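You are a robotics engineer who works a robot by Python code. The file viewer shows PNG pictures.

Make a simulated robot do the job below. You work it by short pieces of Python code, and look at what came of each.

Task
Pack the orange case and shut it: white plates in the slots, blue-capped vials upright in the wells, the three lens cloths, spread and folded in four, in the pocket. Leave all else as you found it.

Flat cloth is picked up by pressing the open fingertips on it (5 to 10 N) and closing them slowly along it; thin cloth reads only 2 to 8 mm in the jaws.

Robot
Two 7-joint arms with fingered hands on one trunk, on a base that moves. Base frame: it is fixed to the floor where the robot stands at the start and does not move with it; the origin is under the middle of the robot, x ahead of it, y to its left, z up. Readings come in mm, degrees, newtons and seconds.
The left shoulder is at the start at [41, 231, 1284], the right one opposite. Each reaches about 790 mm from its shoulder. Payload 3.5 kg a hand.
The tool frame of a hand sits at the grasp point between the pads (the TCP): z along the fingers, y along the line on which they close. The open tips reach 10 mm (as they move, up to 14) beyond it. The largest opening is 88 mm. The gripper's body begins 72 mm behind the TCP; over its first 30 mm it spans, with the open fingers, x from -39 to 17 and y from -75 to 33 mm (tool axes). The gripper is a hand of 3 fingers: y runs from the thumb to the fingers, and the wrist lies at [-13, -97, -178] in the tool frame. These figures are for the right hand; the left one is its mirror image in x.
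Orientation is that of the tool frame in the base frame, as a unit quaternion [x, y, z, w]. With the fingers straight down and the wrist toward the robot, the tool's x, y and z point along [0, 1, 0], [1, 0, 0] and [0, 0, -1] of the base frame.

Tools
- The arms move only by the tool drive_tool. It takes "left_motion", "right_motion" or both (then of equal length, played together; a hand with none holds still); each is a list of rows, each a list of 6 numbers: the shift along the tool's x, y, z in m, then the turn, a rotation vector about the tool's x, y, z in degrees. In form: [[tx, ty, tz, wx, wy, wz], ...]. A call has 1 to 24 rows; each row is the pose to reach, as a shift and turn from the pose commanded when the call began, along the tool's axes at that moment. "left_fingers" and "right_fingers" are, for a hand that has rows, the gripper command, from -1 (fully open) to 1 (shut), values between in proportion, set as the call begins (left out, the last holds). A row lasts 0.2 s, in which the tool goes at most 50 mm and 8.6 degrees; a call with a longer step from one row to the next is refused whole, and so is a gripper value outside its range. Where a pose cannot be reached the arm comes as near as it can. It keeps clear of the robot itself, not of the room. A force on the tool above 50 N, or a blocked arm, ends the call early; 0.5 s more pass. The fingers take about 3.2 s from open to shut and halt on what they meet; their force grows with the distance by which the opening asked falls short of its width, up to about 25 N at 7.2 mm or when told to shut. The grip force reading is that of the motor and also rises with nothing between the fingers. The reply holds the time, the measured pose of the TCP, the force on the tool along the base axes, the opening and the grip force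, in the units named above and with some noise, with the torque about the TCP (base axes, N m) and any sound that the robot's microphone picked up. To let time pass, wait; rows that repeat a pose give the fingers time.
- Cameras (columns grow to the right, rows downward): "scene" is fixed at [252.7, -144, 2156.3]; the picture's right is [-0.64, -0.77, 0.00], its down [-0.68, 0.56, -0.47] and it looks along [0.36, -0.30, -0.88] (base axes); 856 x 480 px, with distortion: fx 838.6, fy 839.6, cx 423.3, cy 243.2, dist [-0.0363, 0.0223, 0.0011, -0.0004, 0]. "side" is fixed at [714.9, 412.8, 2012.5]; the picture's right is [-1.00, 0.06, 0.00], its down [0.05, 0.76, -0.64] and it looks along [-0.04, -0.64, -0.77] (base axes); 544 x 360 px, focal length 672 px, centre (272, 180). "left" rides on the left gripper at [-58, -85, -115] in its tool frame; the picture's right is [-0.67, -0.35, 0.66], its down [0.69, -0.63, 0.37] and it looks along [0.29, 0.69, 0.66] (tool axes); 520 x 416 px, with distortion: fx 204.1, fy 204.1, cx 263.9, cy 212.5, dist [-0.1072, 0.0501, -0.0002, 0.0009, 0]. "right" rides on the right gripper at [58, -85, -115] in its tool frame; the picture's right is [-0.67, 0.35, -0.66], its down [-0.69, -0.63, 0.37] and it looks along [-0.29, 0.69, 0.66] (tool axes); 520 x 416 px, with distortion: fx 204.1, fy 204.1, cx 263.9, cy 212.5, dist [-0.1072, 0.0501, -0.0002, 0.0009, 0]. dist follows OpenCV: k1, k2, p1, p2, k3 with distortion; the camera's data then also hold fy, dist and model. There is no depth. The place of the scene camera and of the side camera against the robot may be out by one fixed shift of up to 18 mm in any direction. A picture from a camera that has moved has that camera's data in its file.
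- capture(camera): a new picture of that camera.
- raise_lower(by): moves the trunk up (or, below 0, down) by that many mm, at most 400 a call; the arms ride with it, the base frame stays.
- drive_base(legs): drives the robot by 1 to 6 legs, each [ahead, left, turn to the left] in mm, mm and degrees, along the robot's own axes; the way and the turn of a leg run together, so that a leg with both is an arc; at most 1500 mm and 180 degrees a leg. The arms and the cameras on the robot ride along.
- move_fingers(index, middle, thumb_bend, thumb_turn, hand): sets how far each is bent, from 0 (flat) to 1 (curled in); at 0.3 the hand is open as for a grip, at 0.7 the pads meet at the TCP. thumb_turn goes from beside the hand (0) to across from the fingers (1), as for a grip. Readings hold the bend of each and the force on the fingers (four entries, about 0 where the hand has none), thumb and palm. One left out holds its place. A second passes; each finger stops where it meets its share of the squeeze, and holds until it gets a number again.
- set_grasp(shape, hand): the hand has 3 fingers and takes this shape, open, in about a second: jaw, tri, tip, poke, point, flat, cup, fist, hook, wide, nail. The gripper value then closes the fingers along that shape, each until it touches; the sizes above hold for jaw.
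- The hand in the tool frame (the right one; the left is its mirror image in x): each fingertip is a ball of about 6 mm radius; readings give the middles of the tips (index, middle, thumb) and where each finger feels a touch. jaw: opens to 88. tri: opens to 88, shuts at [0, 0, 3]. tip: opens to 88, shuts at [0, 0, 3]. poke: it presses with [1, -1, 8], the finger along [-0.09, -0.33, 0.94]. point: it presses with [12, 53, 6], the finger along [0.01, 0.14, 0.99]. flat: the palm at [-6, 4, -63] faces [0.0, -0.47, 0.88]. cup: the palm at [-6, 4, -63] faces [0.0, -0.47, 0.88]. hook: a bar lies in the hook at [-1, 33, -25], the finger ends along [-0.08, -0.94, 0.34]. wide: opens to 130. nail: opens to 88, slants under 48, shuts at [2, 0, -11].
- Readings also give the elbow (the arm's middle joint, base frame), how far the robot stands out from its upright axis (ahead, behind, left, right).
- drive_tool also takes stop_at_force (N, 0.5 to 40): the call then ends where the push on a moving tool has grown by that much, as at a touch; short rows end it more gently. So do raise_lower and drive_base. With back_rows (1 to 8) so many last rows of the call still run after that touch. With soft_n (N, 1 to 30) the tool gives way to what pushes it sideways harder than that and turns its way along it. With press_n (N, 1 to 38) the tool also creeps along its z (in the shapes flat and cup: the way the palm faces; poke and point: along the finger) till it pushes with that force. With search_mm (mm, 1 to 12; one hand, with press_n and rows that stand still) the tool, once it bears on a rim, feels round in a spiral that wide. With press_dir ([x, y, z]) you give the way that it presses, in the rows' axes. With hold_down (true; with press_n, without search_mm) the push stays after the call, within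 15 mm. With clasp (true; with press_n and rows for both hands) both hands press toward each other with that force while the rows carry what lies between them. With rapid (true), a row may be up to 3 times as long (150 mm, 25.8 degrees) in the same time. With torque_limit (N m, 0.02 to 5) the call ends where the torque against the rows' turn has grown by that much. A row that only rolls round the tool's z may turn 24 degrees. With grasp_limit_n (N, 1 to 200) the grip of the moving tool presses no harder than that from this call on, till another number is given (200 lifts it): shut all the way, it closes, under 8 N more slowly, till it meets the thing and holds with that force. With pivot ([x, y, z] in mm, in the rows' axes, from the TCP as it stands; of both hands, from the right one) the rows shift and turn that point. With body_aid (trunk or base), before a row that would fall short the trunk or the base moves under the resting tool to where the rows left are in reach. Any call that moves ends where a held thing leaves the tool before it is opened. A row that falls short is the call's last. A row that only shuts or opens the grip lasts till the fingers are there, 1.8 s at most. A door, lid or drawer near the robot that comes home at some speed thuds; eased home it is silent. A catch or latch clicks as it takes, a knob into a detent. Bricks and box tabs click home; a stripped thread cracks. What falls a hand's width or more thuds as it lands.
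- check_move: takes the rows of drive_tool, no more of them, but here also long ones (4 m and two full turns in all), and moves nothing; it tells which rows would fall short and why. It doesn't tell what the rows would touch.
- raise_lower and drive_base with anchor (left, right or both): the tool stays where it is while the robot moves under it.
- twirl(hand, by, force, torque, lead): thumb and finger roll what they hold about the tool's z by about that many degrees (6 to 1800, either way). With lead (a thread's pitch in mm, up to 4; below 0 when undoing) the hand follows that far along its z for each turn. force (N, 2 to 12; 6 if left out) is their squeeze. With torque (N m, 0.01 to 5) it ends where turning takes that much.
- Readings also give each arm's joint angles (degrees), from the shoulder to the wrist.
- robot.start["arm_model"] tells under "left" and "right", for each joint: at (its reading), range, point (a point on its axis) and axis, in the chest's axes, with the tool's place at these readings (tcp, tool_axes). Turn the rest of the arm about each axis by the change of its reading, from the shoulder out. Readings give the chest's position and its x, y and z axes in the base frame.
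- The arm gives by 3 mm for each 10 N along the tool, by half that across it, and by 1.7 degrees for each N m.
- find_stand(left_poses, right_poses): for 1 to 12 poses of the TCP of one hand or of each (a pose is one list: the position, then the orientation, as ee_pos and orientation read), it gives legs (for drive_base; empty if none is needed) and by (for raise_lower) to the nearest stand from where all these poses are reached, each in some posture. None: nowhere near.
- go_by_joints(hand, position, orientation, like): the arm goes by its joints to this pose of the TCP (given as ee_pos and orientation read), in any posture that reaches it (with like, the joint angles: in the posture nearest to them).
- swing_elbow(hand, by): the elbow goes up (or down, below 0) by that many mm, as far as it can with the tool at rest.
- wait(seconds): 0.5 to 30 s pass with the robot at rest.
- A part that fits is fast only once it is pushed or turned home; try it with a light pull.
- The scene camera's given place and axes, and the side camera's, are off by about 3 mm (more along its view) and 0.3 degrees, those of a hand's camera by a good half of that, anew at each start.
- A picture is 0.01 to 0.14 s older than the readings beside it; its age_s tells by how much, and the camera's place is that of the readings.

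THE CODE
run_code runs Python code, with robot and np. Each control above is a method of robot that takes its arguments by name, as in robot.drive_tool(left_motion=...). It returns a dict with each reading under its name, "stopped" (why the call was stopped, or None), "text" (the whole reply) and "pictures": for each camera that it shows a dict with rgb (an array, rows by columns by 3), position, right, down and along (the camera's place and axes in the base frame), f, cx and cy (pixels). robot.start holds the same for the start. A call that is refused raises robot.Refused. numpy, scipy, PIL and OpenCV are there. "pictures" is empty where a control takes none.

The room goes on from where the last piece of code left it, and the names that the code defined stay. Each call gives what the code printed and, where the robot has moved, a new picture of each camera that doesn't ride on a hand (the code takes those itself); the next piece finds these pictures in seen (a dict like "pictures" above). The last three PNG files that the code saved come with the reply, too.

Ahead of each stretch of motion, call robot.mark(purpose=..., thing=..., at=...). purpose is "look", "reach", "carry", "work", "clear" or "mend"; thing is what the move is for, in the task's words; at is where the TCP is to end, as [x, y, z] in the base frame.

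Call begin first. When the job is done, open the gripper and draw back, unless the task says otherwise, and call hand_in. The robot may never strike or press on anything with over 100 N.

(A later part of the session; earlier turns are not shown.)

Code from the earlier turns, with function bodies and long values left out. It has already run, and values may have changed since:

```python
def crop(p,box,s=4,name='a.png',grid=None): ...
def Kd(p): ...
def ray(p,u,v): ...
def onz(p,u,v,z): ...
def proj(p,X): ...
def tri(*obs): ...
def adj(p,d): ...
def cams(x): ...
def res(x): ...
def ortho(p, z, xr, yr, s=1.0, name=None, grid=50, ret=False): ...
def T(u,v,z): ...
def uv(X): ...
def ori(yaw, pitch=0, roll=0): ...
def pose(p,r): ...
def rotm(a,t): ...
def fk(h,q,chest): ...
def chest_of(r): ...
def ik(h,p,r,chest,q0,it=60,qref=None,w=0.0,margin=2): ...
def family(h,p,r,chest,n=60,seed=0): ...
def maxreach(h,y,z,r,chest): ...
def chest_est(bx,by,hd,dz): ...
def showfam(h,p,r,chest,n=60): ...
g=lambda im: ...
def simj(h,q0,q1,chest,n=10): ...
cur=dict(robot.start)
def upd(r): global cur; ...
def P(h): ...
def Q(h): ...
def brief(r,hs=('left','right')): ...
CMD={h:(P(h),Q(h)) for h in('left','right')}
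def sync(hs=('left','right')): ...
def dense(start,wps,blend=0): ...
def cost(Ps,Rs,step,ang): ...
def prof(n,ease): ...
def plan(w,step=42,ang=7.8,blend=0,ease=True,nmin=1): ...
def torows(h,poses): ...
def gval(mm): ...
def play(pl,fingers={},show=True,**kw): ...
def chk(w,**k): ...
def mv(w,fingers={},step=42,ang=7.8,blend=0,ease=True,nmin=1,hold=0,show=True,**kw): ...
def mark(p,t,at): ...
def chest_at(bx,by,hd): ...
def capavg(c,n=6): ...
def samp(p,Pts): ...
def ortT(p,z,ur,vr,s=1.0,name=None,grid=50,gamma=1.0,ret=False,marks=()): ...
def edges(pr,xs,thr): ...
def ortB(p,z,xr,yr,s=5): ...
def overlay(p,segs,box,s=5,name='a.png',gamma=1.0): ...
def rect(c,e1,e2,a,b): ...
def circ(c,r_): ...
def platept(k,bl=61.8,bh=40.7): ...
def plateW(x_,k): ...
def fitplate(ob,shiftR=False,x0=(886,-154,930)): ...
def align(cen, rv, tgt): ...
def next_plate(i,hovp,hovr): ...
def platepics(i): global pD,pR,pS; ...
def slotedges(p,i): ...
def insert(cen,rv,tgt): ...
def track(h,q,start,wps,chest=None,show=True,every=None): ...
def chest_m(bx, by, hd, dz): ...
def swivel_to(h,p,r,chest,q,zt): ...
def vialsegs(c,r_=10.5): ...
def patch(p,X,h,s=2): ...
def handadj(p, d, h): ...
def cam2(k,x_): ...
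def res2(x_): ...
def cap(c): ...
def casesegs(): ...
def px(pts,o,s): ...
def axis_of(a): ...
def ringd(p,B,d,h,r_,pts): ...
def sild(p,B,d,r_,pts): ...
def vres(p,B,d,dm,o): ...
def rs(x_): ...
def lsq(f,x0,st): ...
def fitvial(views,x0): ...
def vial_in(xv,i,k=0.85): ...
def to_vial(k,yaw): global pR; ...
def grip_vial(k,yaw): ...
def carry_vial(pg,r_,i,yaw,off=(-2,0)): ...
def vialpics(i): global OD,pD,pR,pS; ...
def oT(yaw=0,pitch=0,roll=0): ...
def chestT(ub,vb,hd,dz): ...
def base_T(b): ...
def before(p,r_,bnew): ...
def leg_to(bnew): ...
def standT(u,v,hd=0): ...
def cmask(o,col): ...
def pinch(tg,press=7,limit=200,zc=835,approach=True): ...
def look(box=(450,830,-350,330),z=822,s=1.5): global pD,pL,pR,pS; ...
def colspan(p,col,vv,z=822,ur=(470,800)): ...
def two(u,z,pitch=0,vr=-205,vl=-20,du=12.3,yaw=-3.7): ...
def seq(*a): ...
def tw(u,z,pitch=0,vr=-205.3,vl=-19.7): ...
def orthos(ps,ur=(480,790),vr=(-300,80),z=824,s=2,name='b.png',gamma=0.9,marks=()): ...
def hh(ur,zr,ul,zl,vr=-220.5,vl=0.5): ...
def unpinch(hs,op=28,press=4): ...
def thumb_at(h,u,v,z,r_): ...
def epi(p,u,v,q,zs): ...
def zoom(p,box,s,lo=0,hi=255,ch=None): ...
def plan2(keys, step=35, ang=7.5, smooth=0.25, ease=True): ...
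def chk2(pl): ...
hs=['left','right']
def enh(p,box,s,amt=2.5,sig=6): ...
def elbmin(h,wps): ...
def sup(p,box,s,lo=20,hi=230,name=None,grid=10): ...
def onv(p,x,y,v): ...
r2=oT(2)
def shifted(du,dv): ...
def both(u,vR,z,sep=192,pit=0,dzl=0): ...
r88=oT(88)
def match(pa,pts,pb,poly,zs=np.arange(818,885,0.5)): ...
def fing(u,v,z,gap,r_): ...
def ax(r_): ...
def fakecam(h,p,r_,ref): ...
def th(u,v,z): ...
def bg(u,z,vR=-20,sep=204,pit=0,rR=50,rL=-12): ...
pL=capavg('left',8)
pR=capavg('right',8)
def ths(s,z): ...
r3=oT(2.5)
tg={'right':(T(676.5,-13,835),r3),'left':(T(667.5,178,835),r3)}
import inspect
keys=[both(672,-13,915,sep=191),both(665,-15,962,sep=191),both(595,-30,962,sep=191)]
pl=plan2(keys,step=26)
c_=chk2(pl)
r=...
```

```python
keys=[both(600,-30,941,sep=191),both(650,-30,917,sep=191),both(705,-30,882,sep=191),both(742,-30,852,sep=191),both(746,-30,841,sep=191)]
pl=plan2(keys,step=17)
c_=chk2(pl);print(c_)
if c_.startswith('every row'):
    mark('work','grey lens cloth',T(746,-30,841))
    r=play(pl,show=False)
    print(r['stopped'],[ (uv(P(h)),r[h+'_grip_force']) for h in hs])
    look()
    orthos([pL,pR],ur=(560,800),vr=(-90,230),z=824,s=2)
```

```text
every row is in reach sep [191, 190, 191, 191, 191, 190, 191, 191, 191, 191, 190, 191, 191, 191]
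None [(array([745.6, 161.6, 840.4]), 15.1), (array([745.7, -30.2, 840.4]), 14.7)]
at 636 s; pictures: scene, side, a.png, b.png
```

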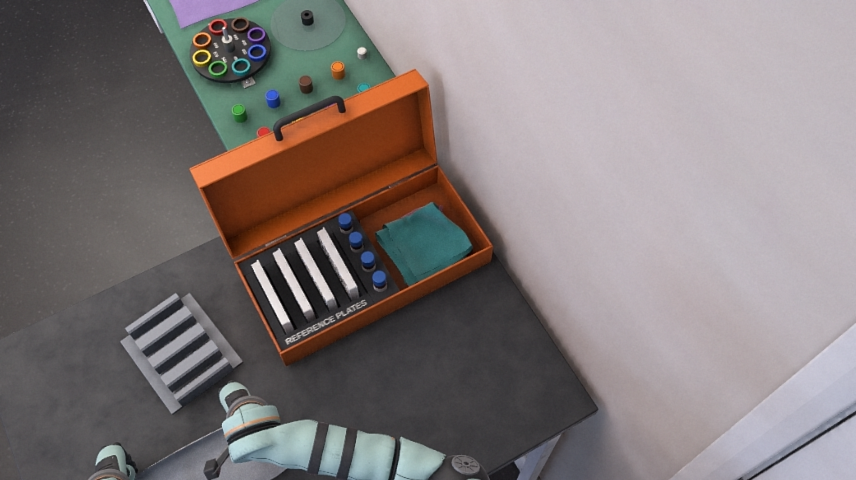

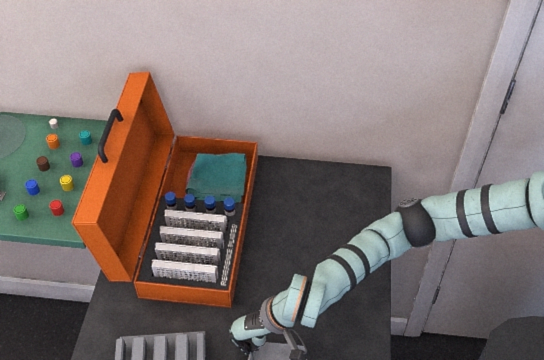

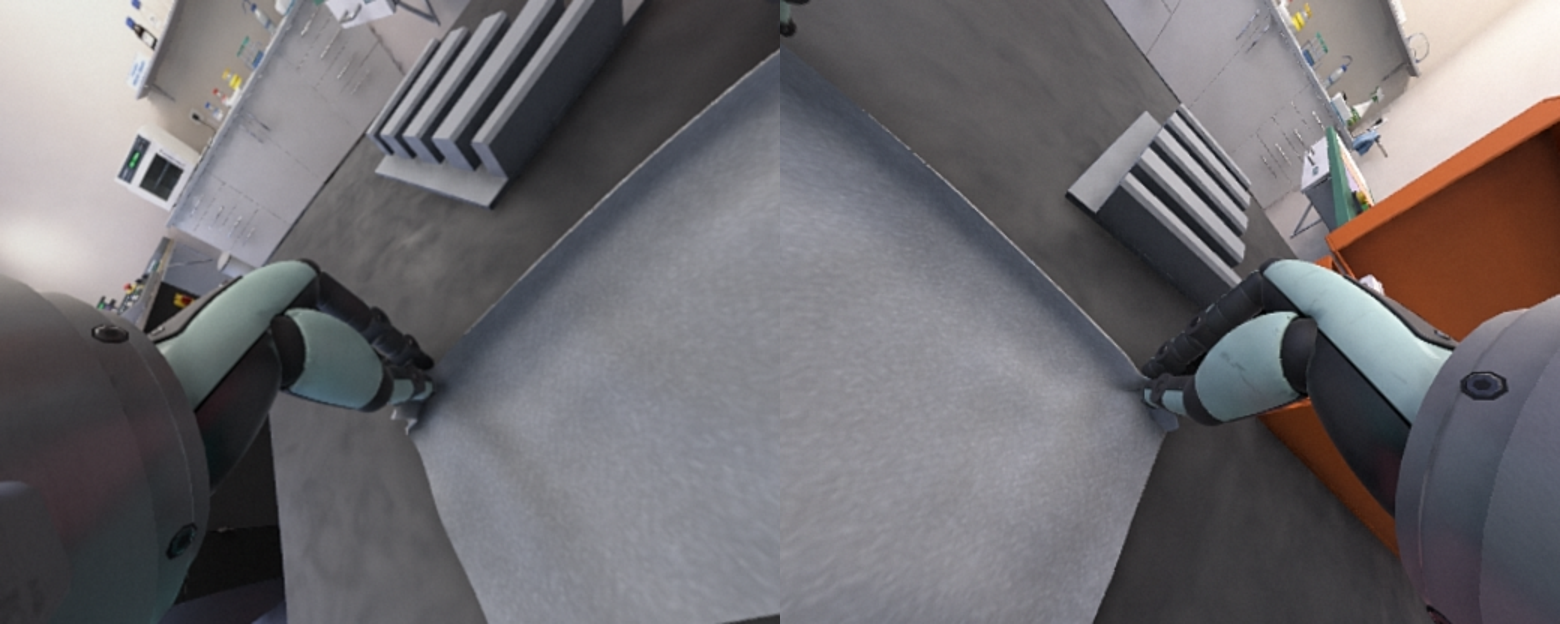

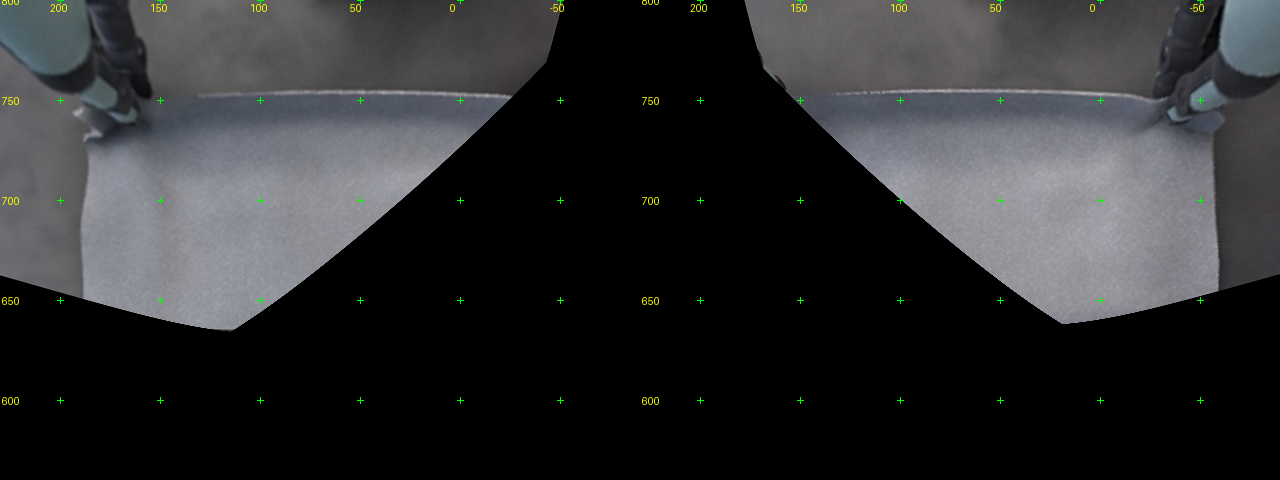

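```python
mark('clear','grey lens cloth',T(750,-30,880))
r=play({h:[CMD[h]]*6 for h in hs},{h:gval(32) for h in hs},show=False)
pl=plan2([both(750,-30,880,sep=191)],step=17)
r=play(pl,show=False)
print(r['stopped'],[ (uv(P(h)),r[h+'_grip_force'],r[h+'_finger_gap']) for h in hs])
look()
orthos([pL,pR],ur=(560,800),vr=(-90,230),z=824,s=2)
```

```text
None [(array([749.9, 161.4, 879.1]), 0.0, 30.4), (array([750.2, -30.5, 879.9]), 0.1, 32.8)]
at 639 s; pictures: scene, side, a.png, b.png
```

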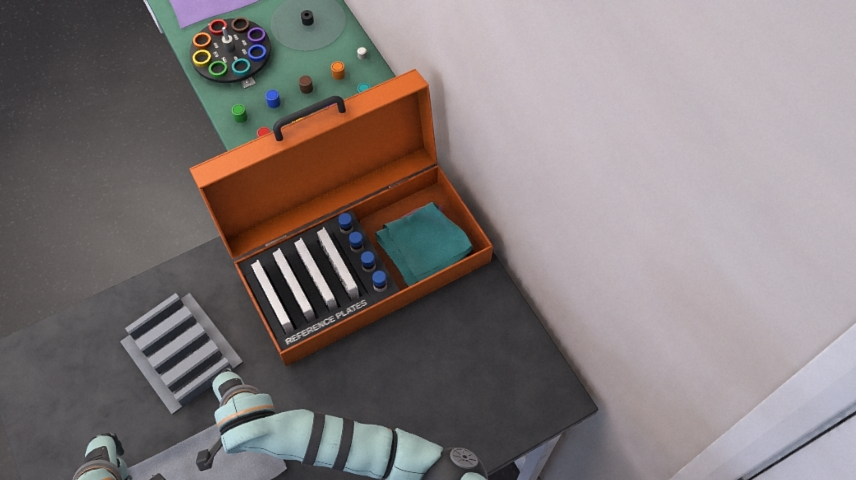

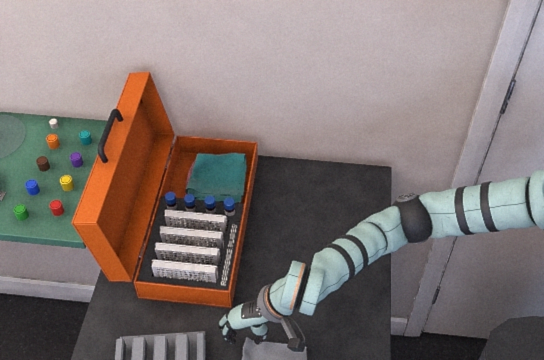

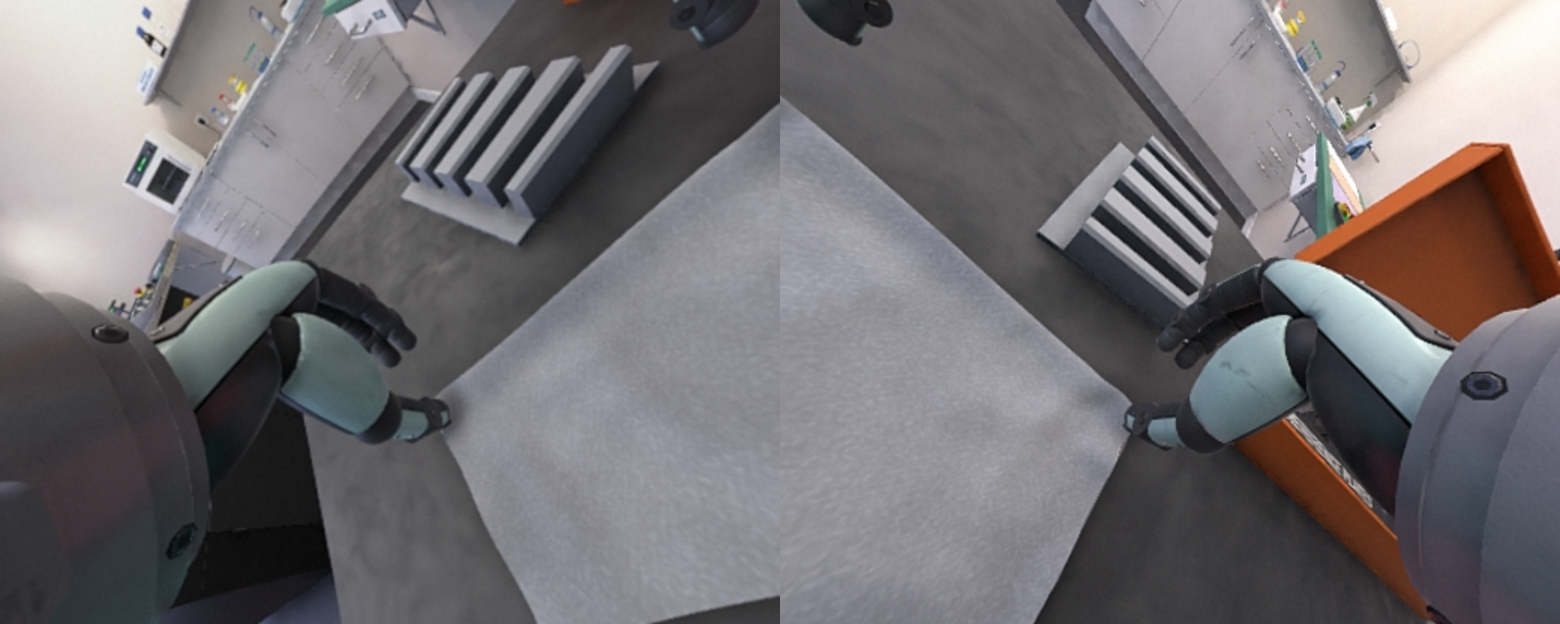

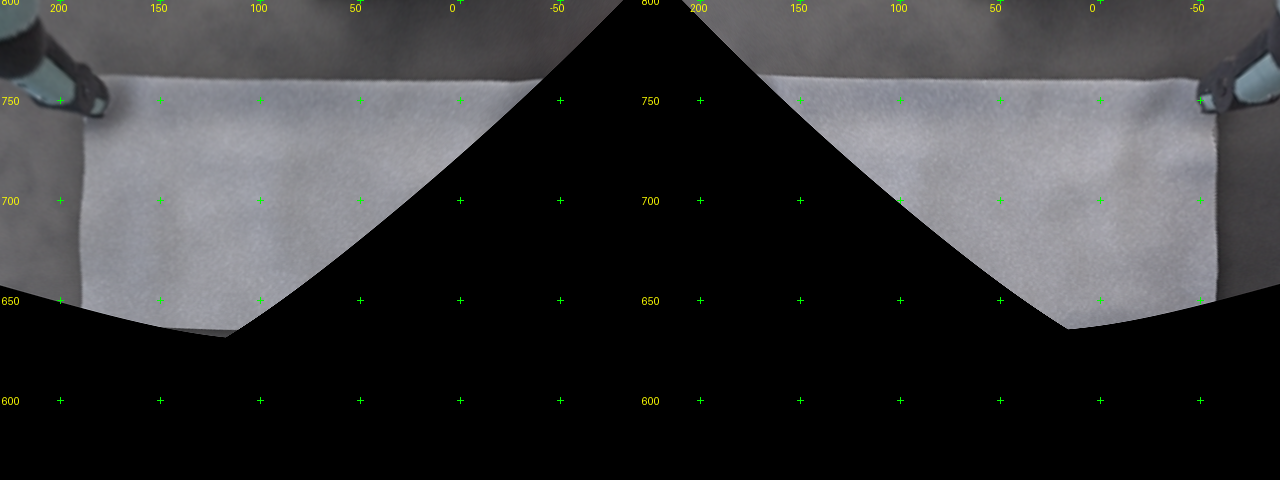

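```python
pS=capavg('scene',6);pD=capavg('side',6)
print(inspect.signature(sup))
sup(pS,(110,400,310,480),7,name='a.png') 
sup(pD,(225,315,325,360),12,name='b.png')
```

```text
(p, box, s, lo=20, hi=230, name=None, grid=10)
at 639 s; pictures: a.png, b.png
```

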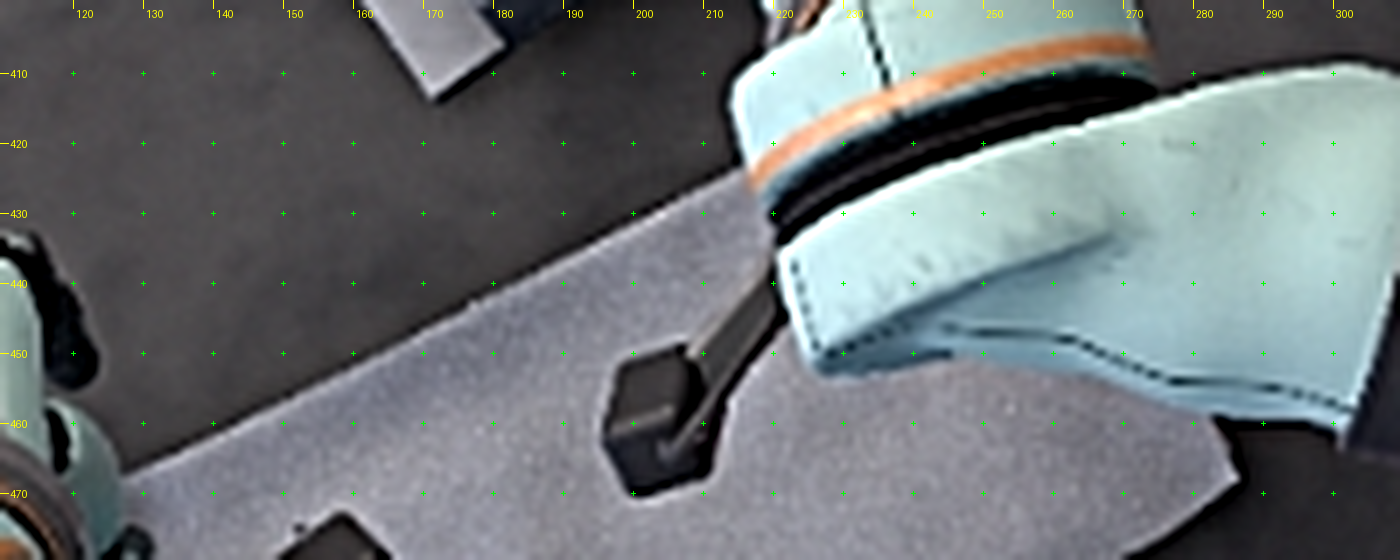

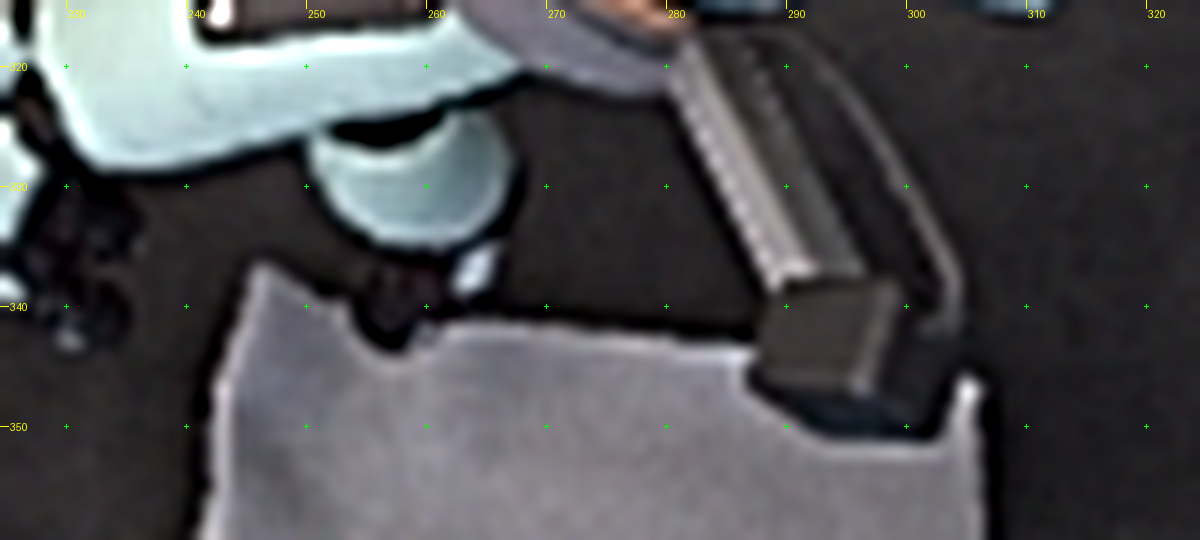

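```python
w={'right':[(T(725,0,890),oT(40)),(T(698,66,868),oT(88))],'left':[(T(750,215,895),oT(-25)),(T(745,245,900),oT(-55))]}
c_=chk(w,blend=15);print(c_)
```

```text
every row is in reach
at 639 s; pictures: scene, side
```

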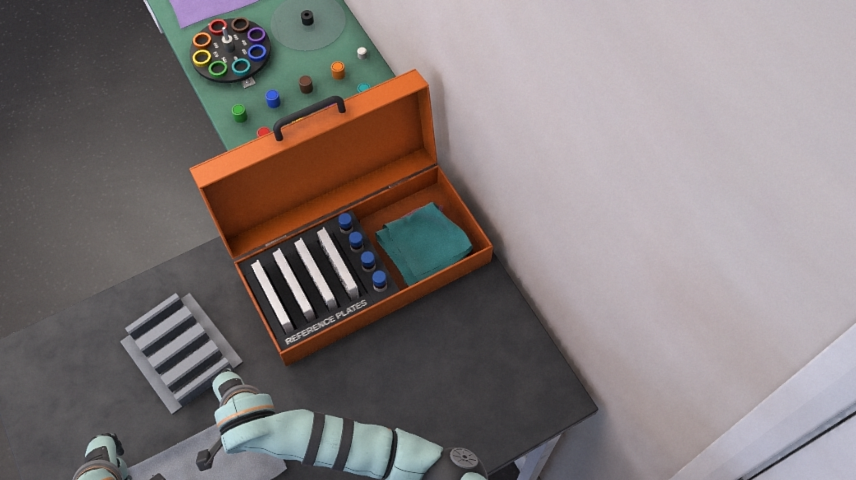

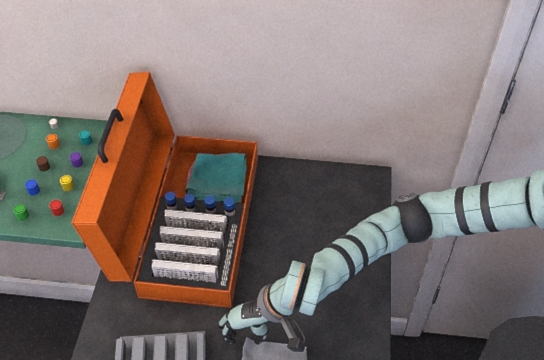

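```python
mark('reach','grey lens cloth',T(698,66,868))
r=mv(w,fingers={'right':gval(37)},blend=15,show=False)
print(r['stopped'],[ (uv(P(h)),r[h+'_finger_gap']) for h in hs], uv(r['right_elbow']))
look()
orthos([pL,pR],ur=(560,800),vr=(-90,230),z=824,s=2)
```

```text
None [(array([745.2, 245.7, 899.3]), 30.4), (array([698.4,  66.8, 867.5]), 36.4)] [ 477.2 -207.3 1029. ]
at 642 s; pictures: scene, side, a.png, b.png
```

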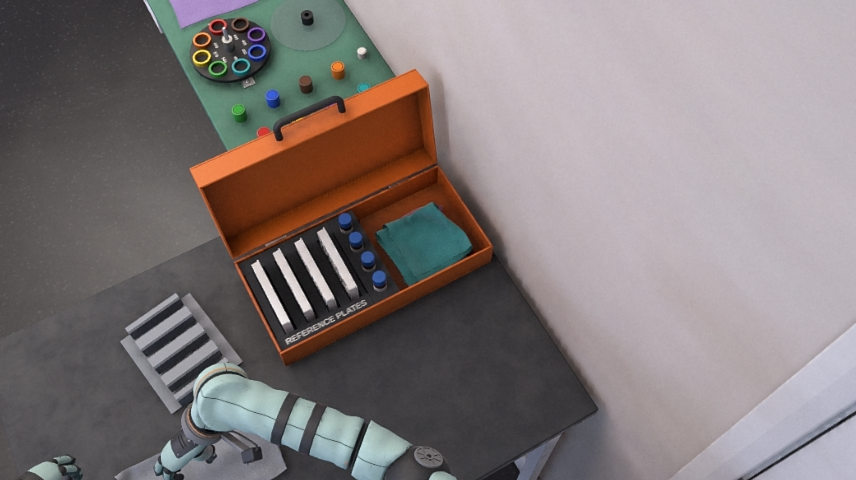

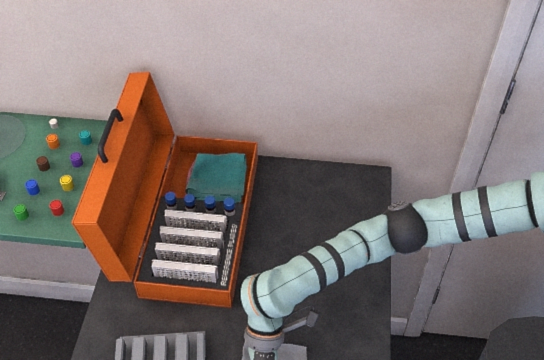

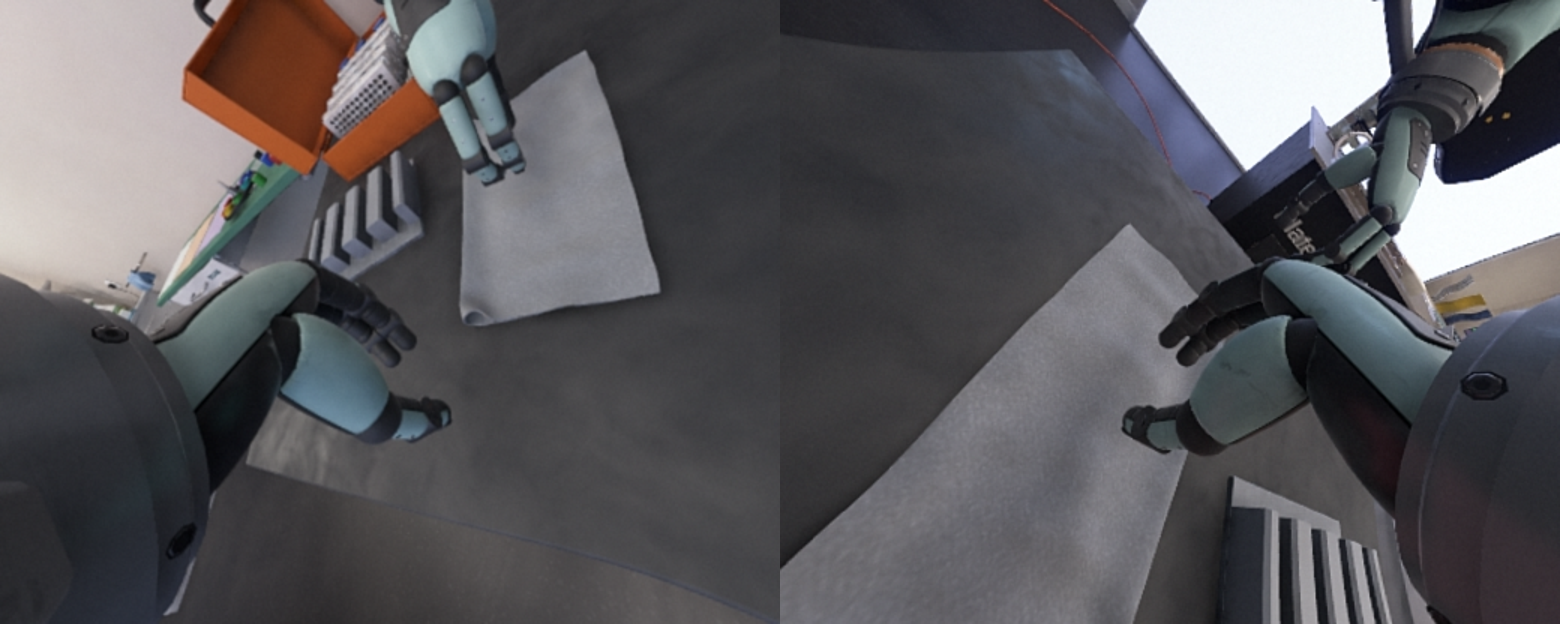

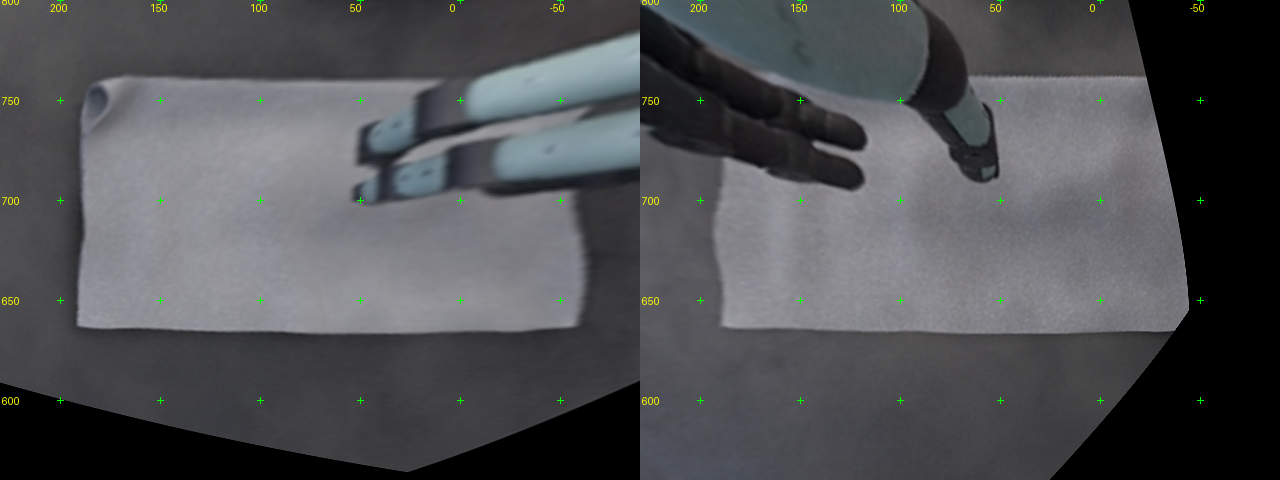

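```python
pL=capavg('left',8);pR=capavg('right',6)
sup(pL,(295,160,455,230),9,lo=40,hi=190,name='a.png',grid=1000)
sup(pL,(330,20,455,210),6,lo=40,hi=190,name='b.png',grid=1000)
orthos([pS if False else capavg('scene',6)],ur=(600,800),vr=(-90,230),z=824,s=4,name='c.png')
```

```text
at 642 s; pictures: a.png, b.png, c.png
```

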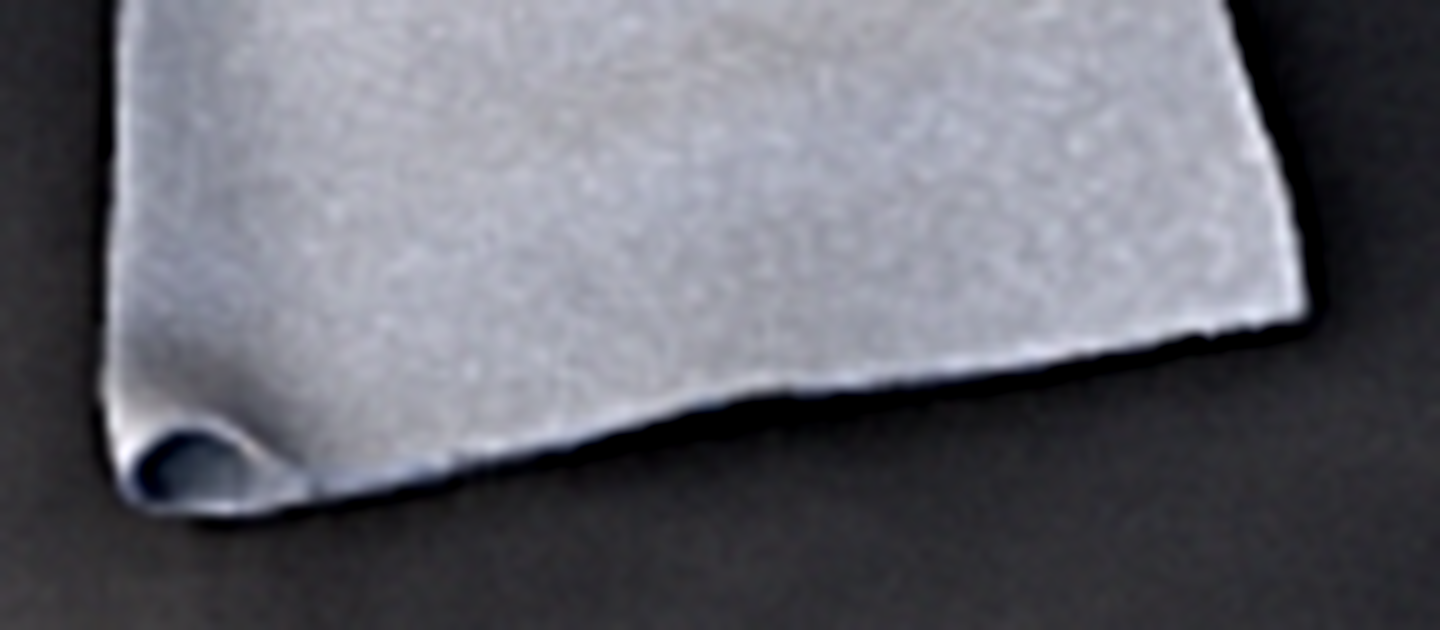

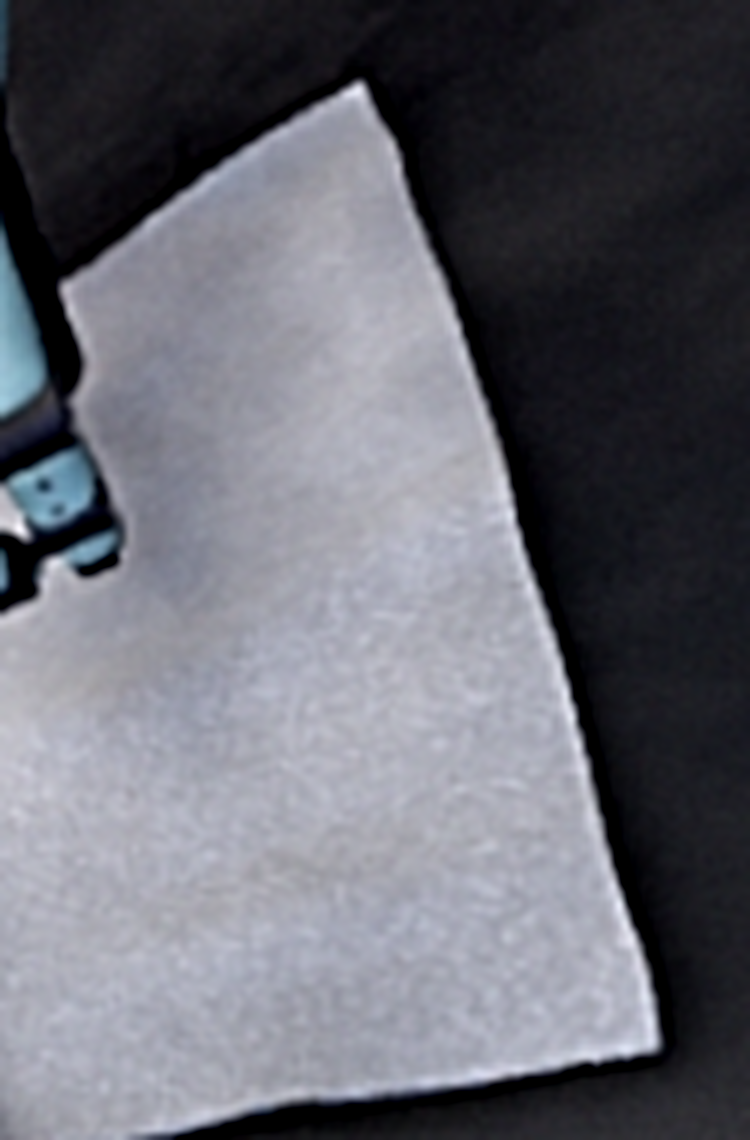

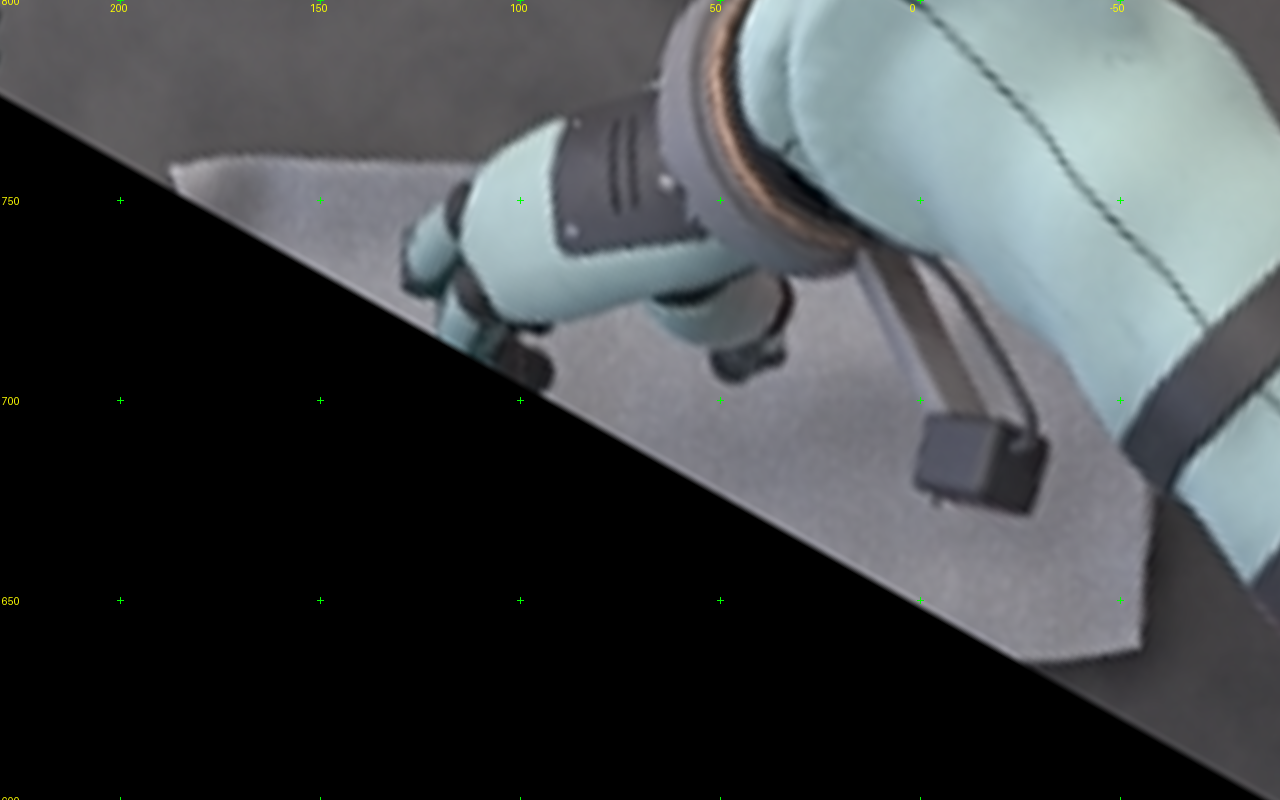

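```python
mark('reach','grey lens cloth',T(700,66,832))
r=mv({'right':[(T(700,66,850),r88),(T(700,66,835),r88)]},step=25,blend=5,show=False)
print(r['stopped'],uv(P('right')))
mark('work','grey lens cloth',T(700,66,832))
r=pinch({'right':(T(700,66,835),r88)},press=10,limit=19,approach=False)
print(r['stopped'],uv(P('right')),r['right_finger_gap'],r['right_grip_force'],r['right_wrist_force'])
sync(['right'])
p_=P('right')
r=mv({'right':[(p_+[0,0,45],r88)]},step=15,show=False)
print(r['stopped'],uv(P('right')),r['right_finger_gap'],r['right_grip_force'],r['right_wrist_force'])
look()
```

```text
None [700.   65.2 834.2]
t=645.3 stopped=None
 right [700.7, -56.4, 830.1] uv=[699.8  66.1 830.1] yaw,roll,pitch=[77.7 -0.1  0.4] F=[-3.0, 0.1, 11.7] gap=36.0 gf=0.0 ff=[0.1, 0.0, 0.0, 0.1, 0.0, 0.0]
    q=[66.2, 13.0, -40.0, 52.6, 98.4, -81.3, -30.4] elbow_uv=[ 470. -197. 1016.]
  * left_mean force: [3.77, -1.07, -0.95]
  * right_mean force: [-1.72, 0.88, 7.98]
  * right joints allow a turn about the tool's z of: [140.0, -20.0]
{'right': [[5.0, 24.5, 4.2], [-9.4, 23.7, 2.5], [-0.2, -24.8, 2.3]]}
t=649.1 stopped=None
 right [701.2, -57.1, 830.4] uv=[700.5  65.5 830.4] yaw,roll,pitch=[77.6 -0.  -0.2] F=[-1.6, -0.5, 9.5] gap=0.0 gf=19.3 ff=[0.0, 0.1, 0.1, 0.1, 0.1, 0.1]
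    q=[66.4, 13.1, -40.2, 52.7, 98.2, -81.5, -29.9] elbow_uv=[ 471. -196. 1017.]
  * left_mean force: [2.72, 0.3, -1.59]
  * right_mean force: [-1.86, -0.11, 9.86]
  * right joints allow a turn about the tool's z of: [140.0, -20.0]
{'right': [[3.9, 1.8, 3.5], [-8.0, 3.0, 2.0], [0.0, -9.8, 3.5]]}
None [700.5  65.5 830.4] 0.0 19.3 [-1.6, -0.5, 9.5]
None [700.   65.2 871.6] 0.0 19.5 [-0.3, -0.1, -1.9]
at 650 s; pictures: scene, side, a.png
```

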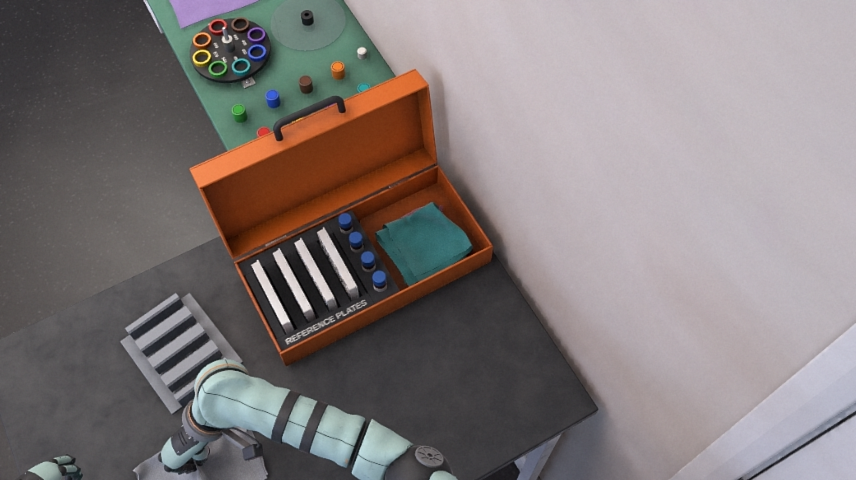

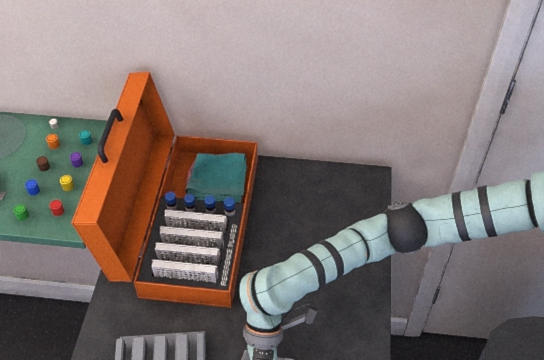

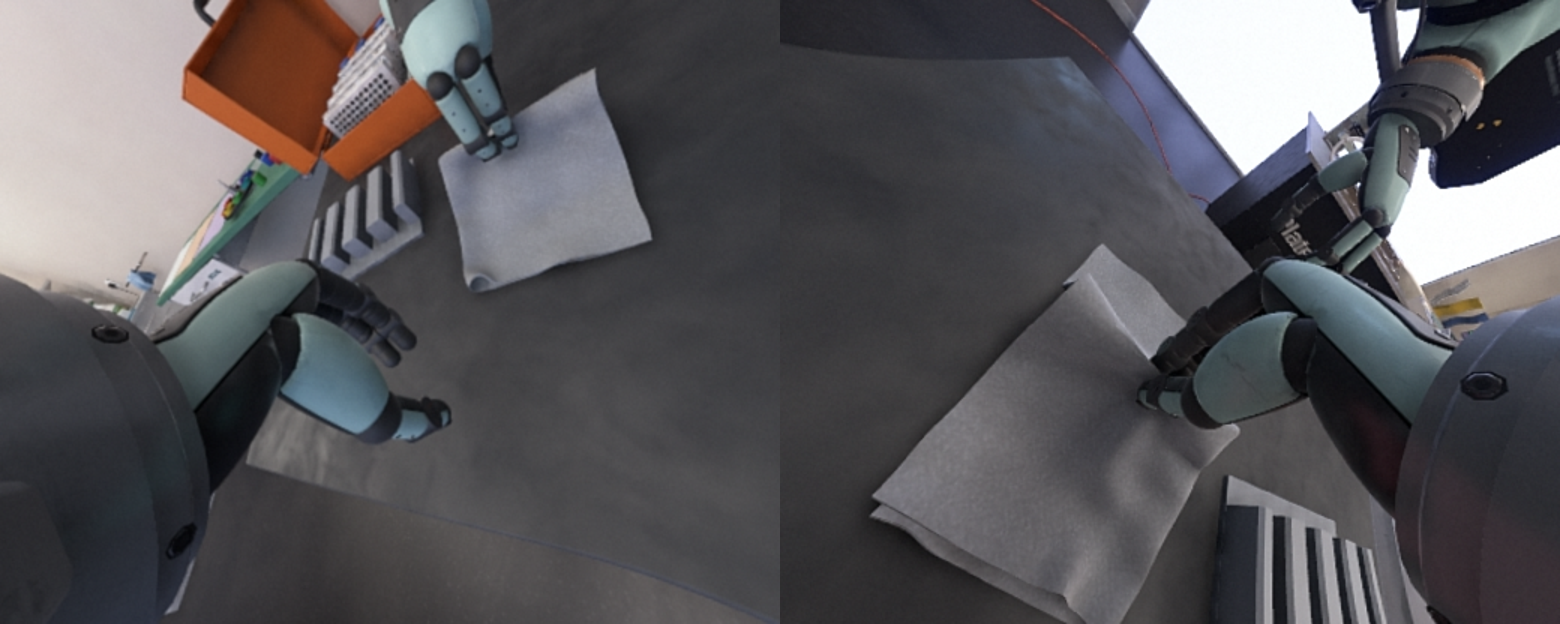

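```python
w={'right':[(T(698,64,930),oT(87)),(T(690,55,985),oT(82))]}
c_=chk(w,blend=15);print(c_)
if c_.startswith('every row'):
    mark('carry','grey lens cloth',T(690,55,985))
    r=mv(w,step=22,blend=15,show=False)
    print(r['stopped'],uv(P('right')),r['right_finger_gap'],r['right_grip_force'],r['right_wrist_force'],uv(r['right_elbow']),r['right_joint angles'])
    look()
```

```text
every row is in reach
None [689.1  54.2 980.8] 0.0 19.1 [0.3, 1.3, -2.0] [ 493.2 -240.  1074. ] [74.6, 24.3, -39.1, 73.5, 107.5, -93.6, -1.8]
at 653 s; pictures: scene, side, a.png
```

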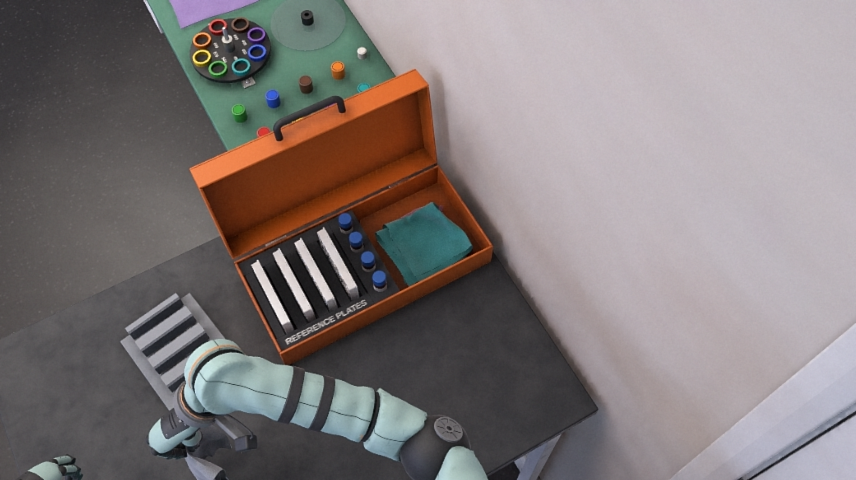

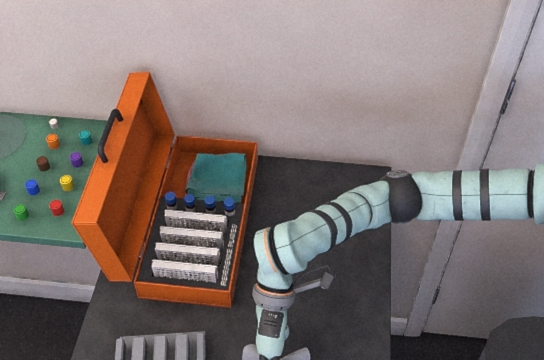

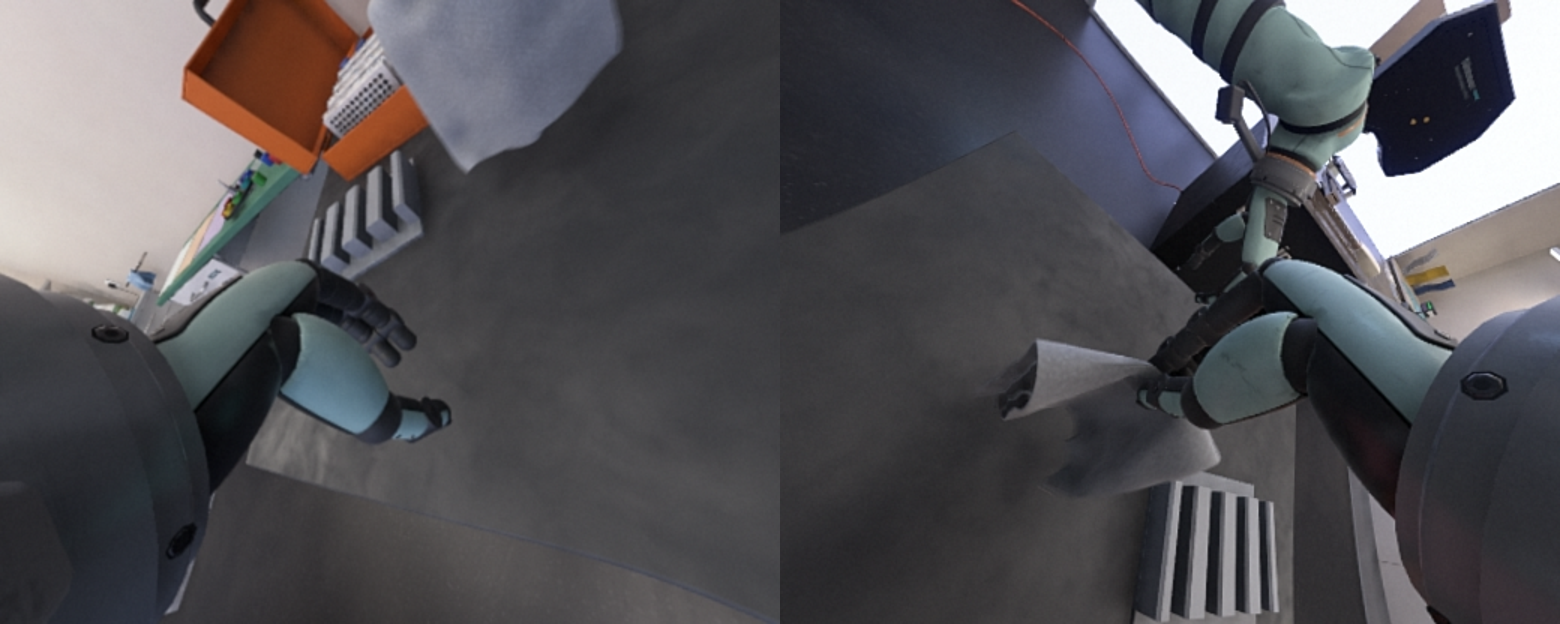

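```python
pR=capavg('right',8)
sup(pR,(120,200,320,350),7,lo=30,hi=150,name='a.png',grid=1000)
pS=capavg('scene',6);pD=capavg('side',6)
sup(pS,(140,400,270,480),8,name='b.png',grid=1000)
wps=[(T(670,-130,1005),oT(50)),(T(668,-320,1008),oT(18)),(T(665,-435,1008),r2)]
print(elbmin('right',wps))
```

```text
-494.2
at 655 s; pictures: a.png, b.png
```

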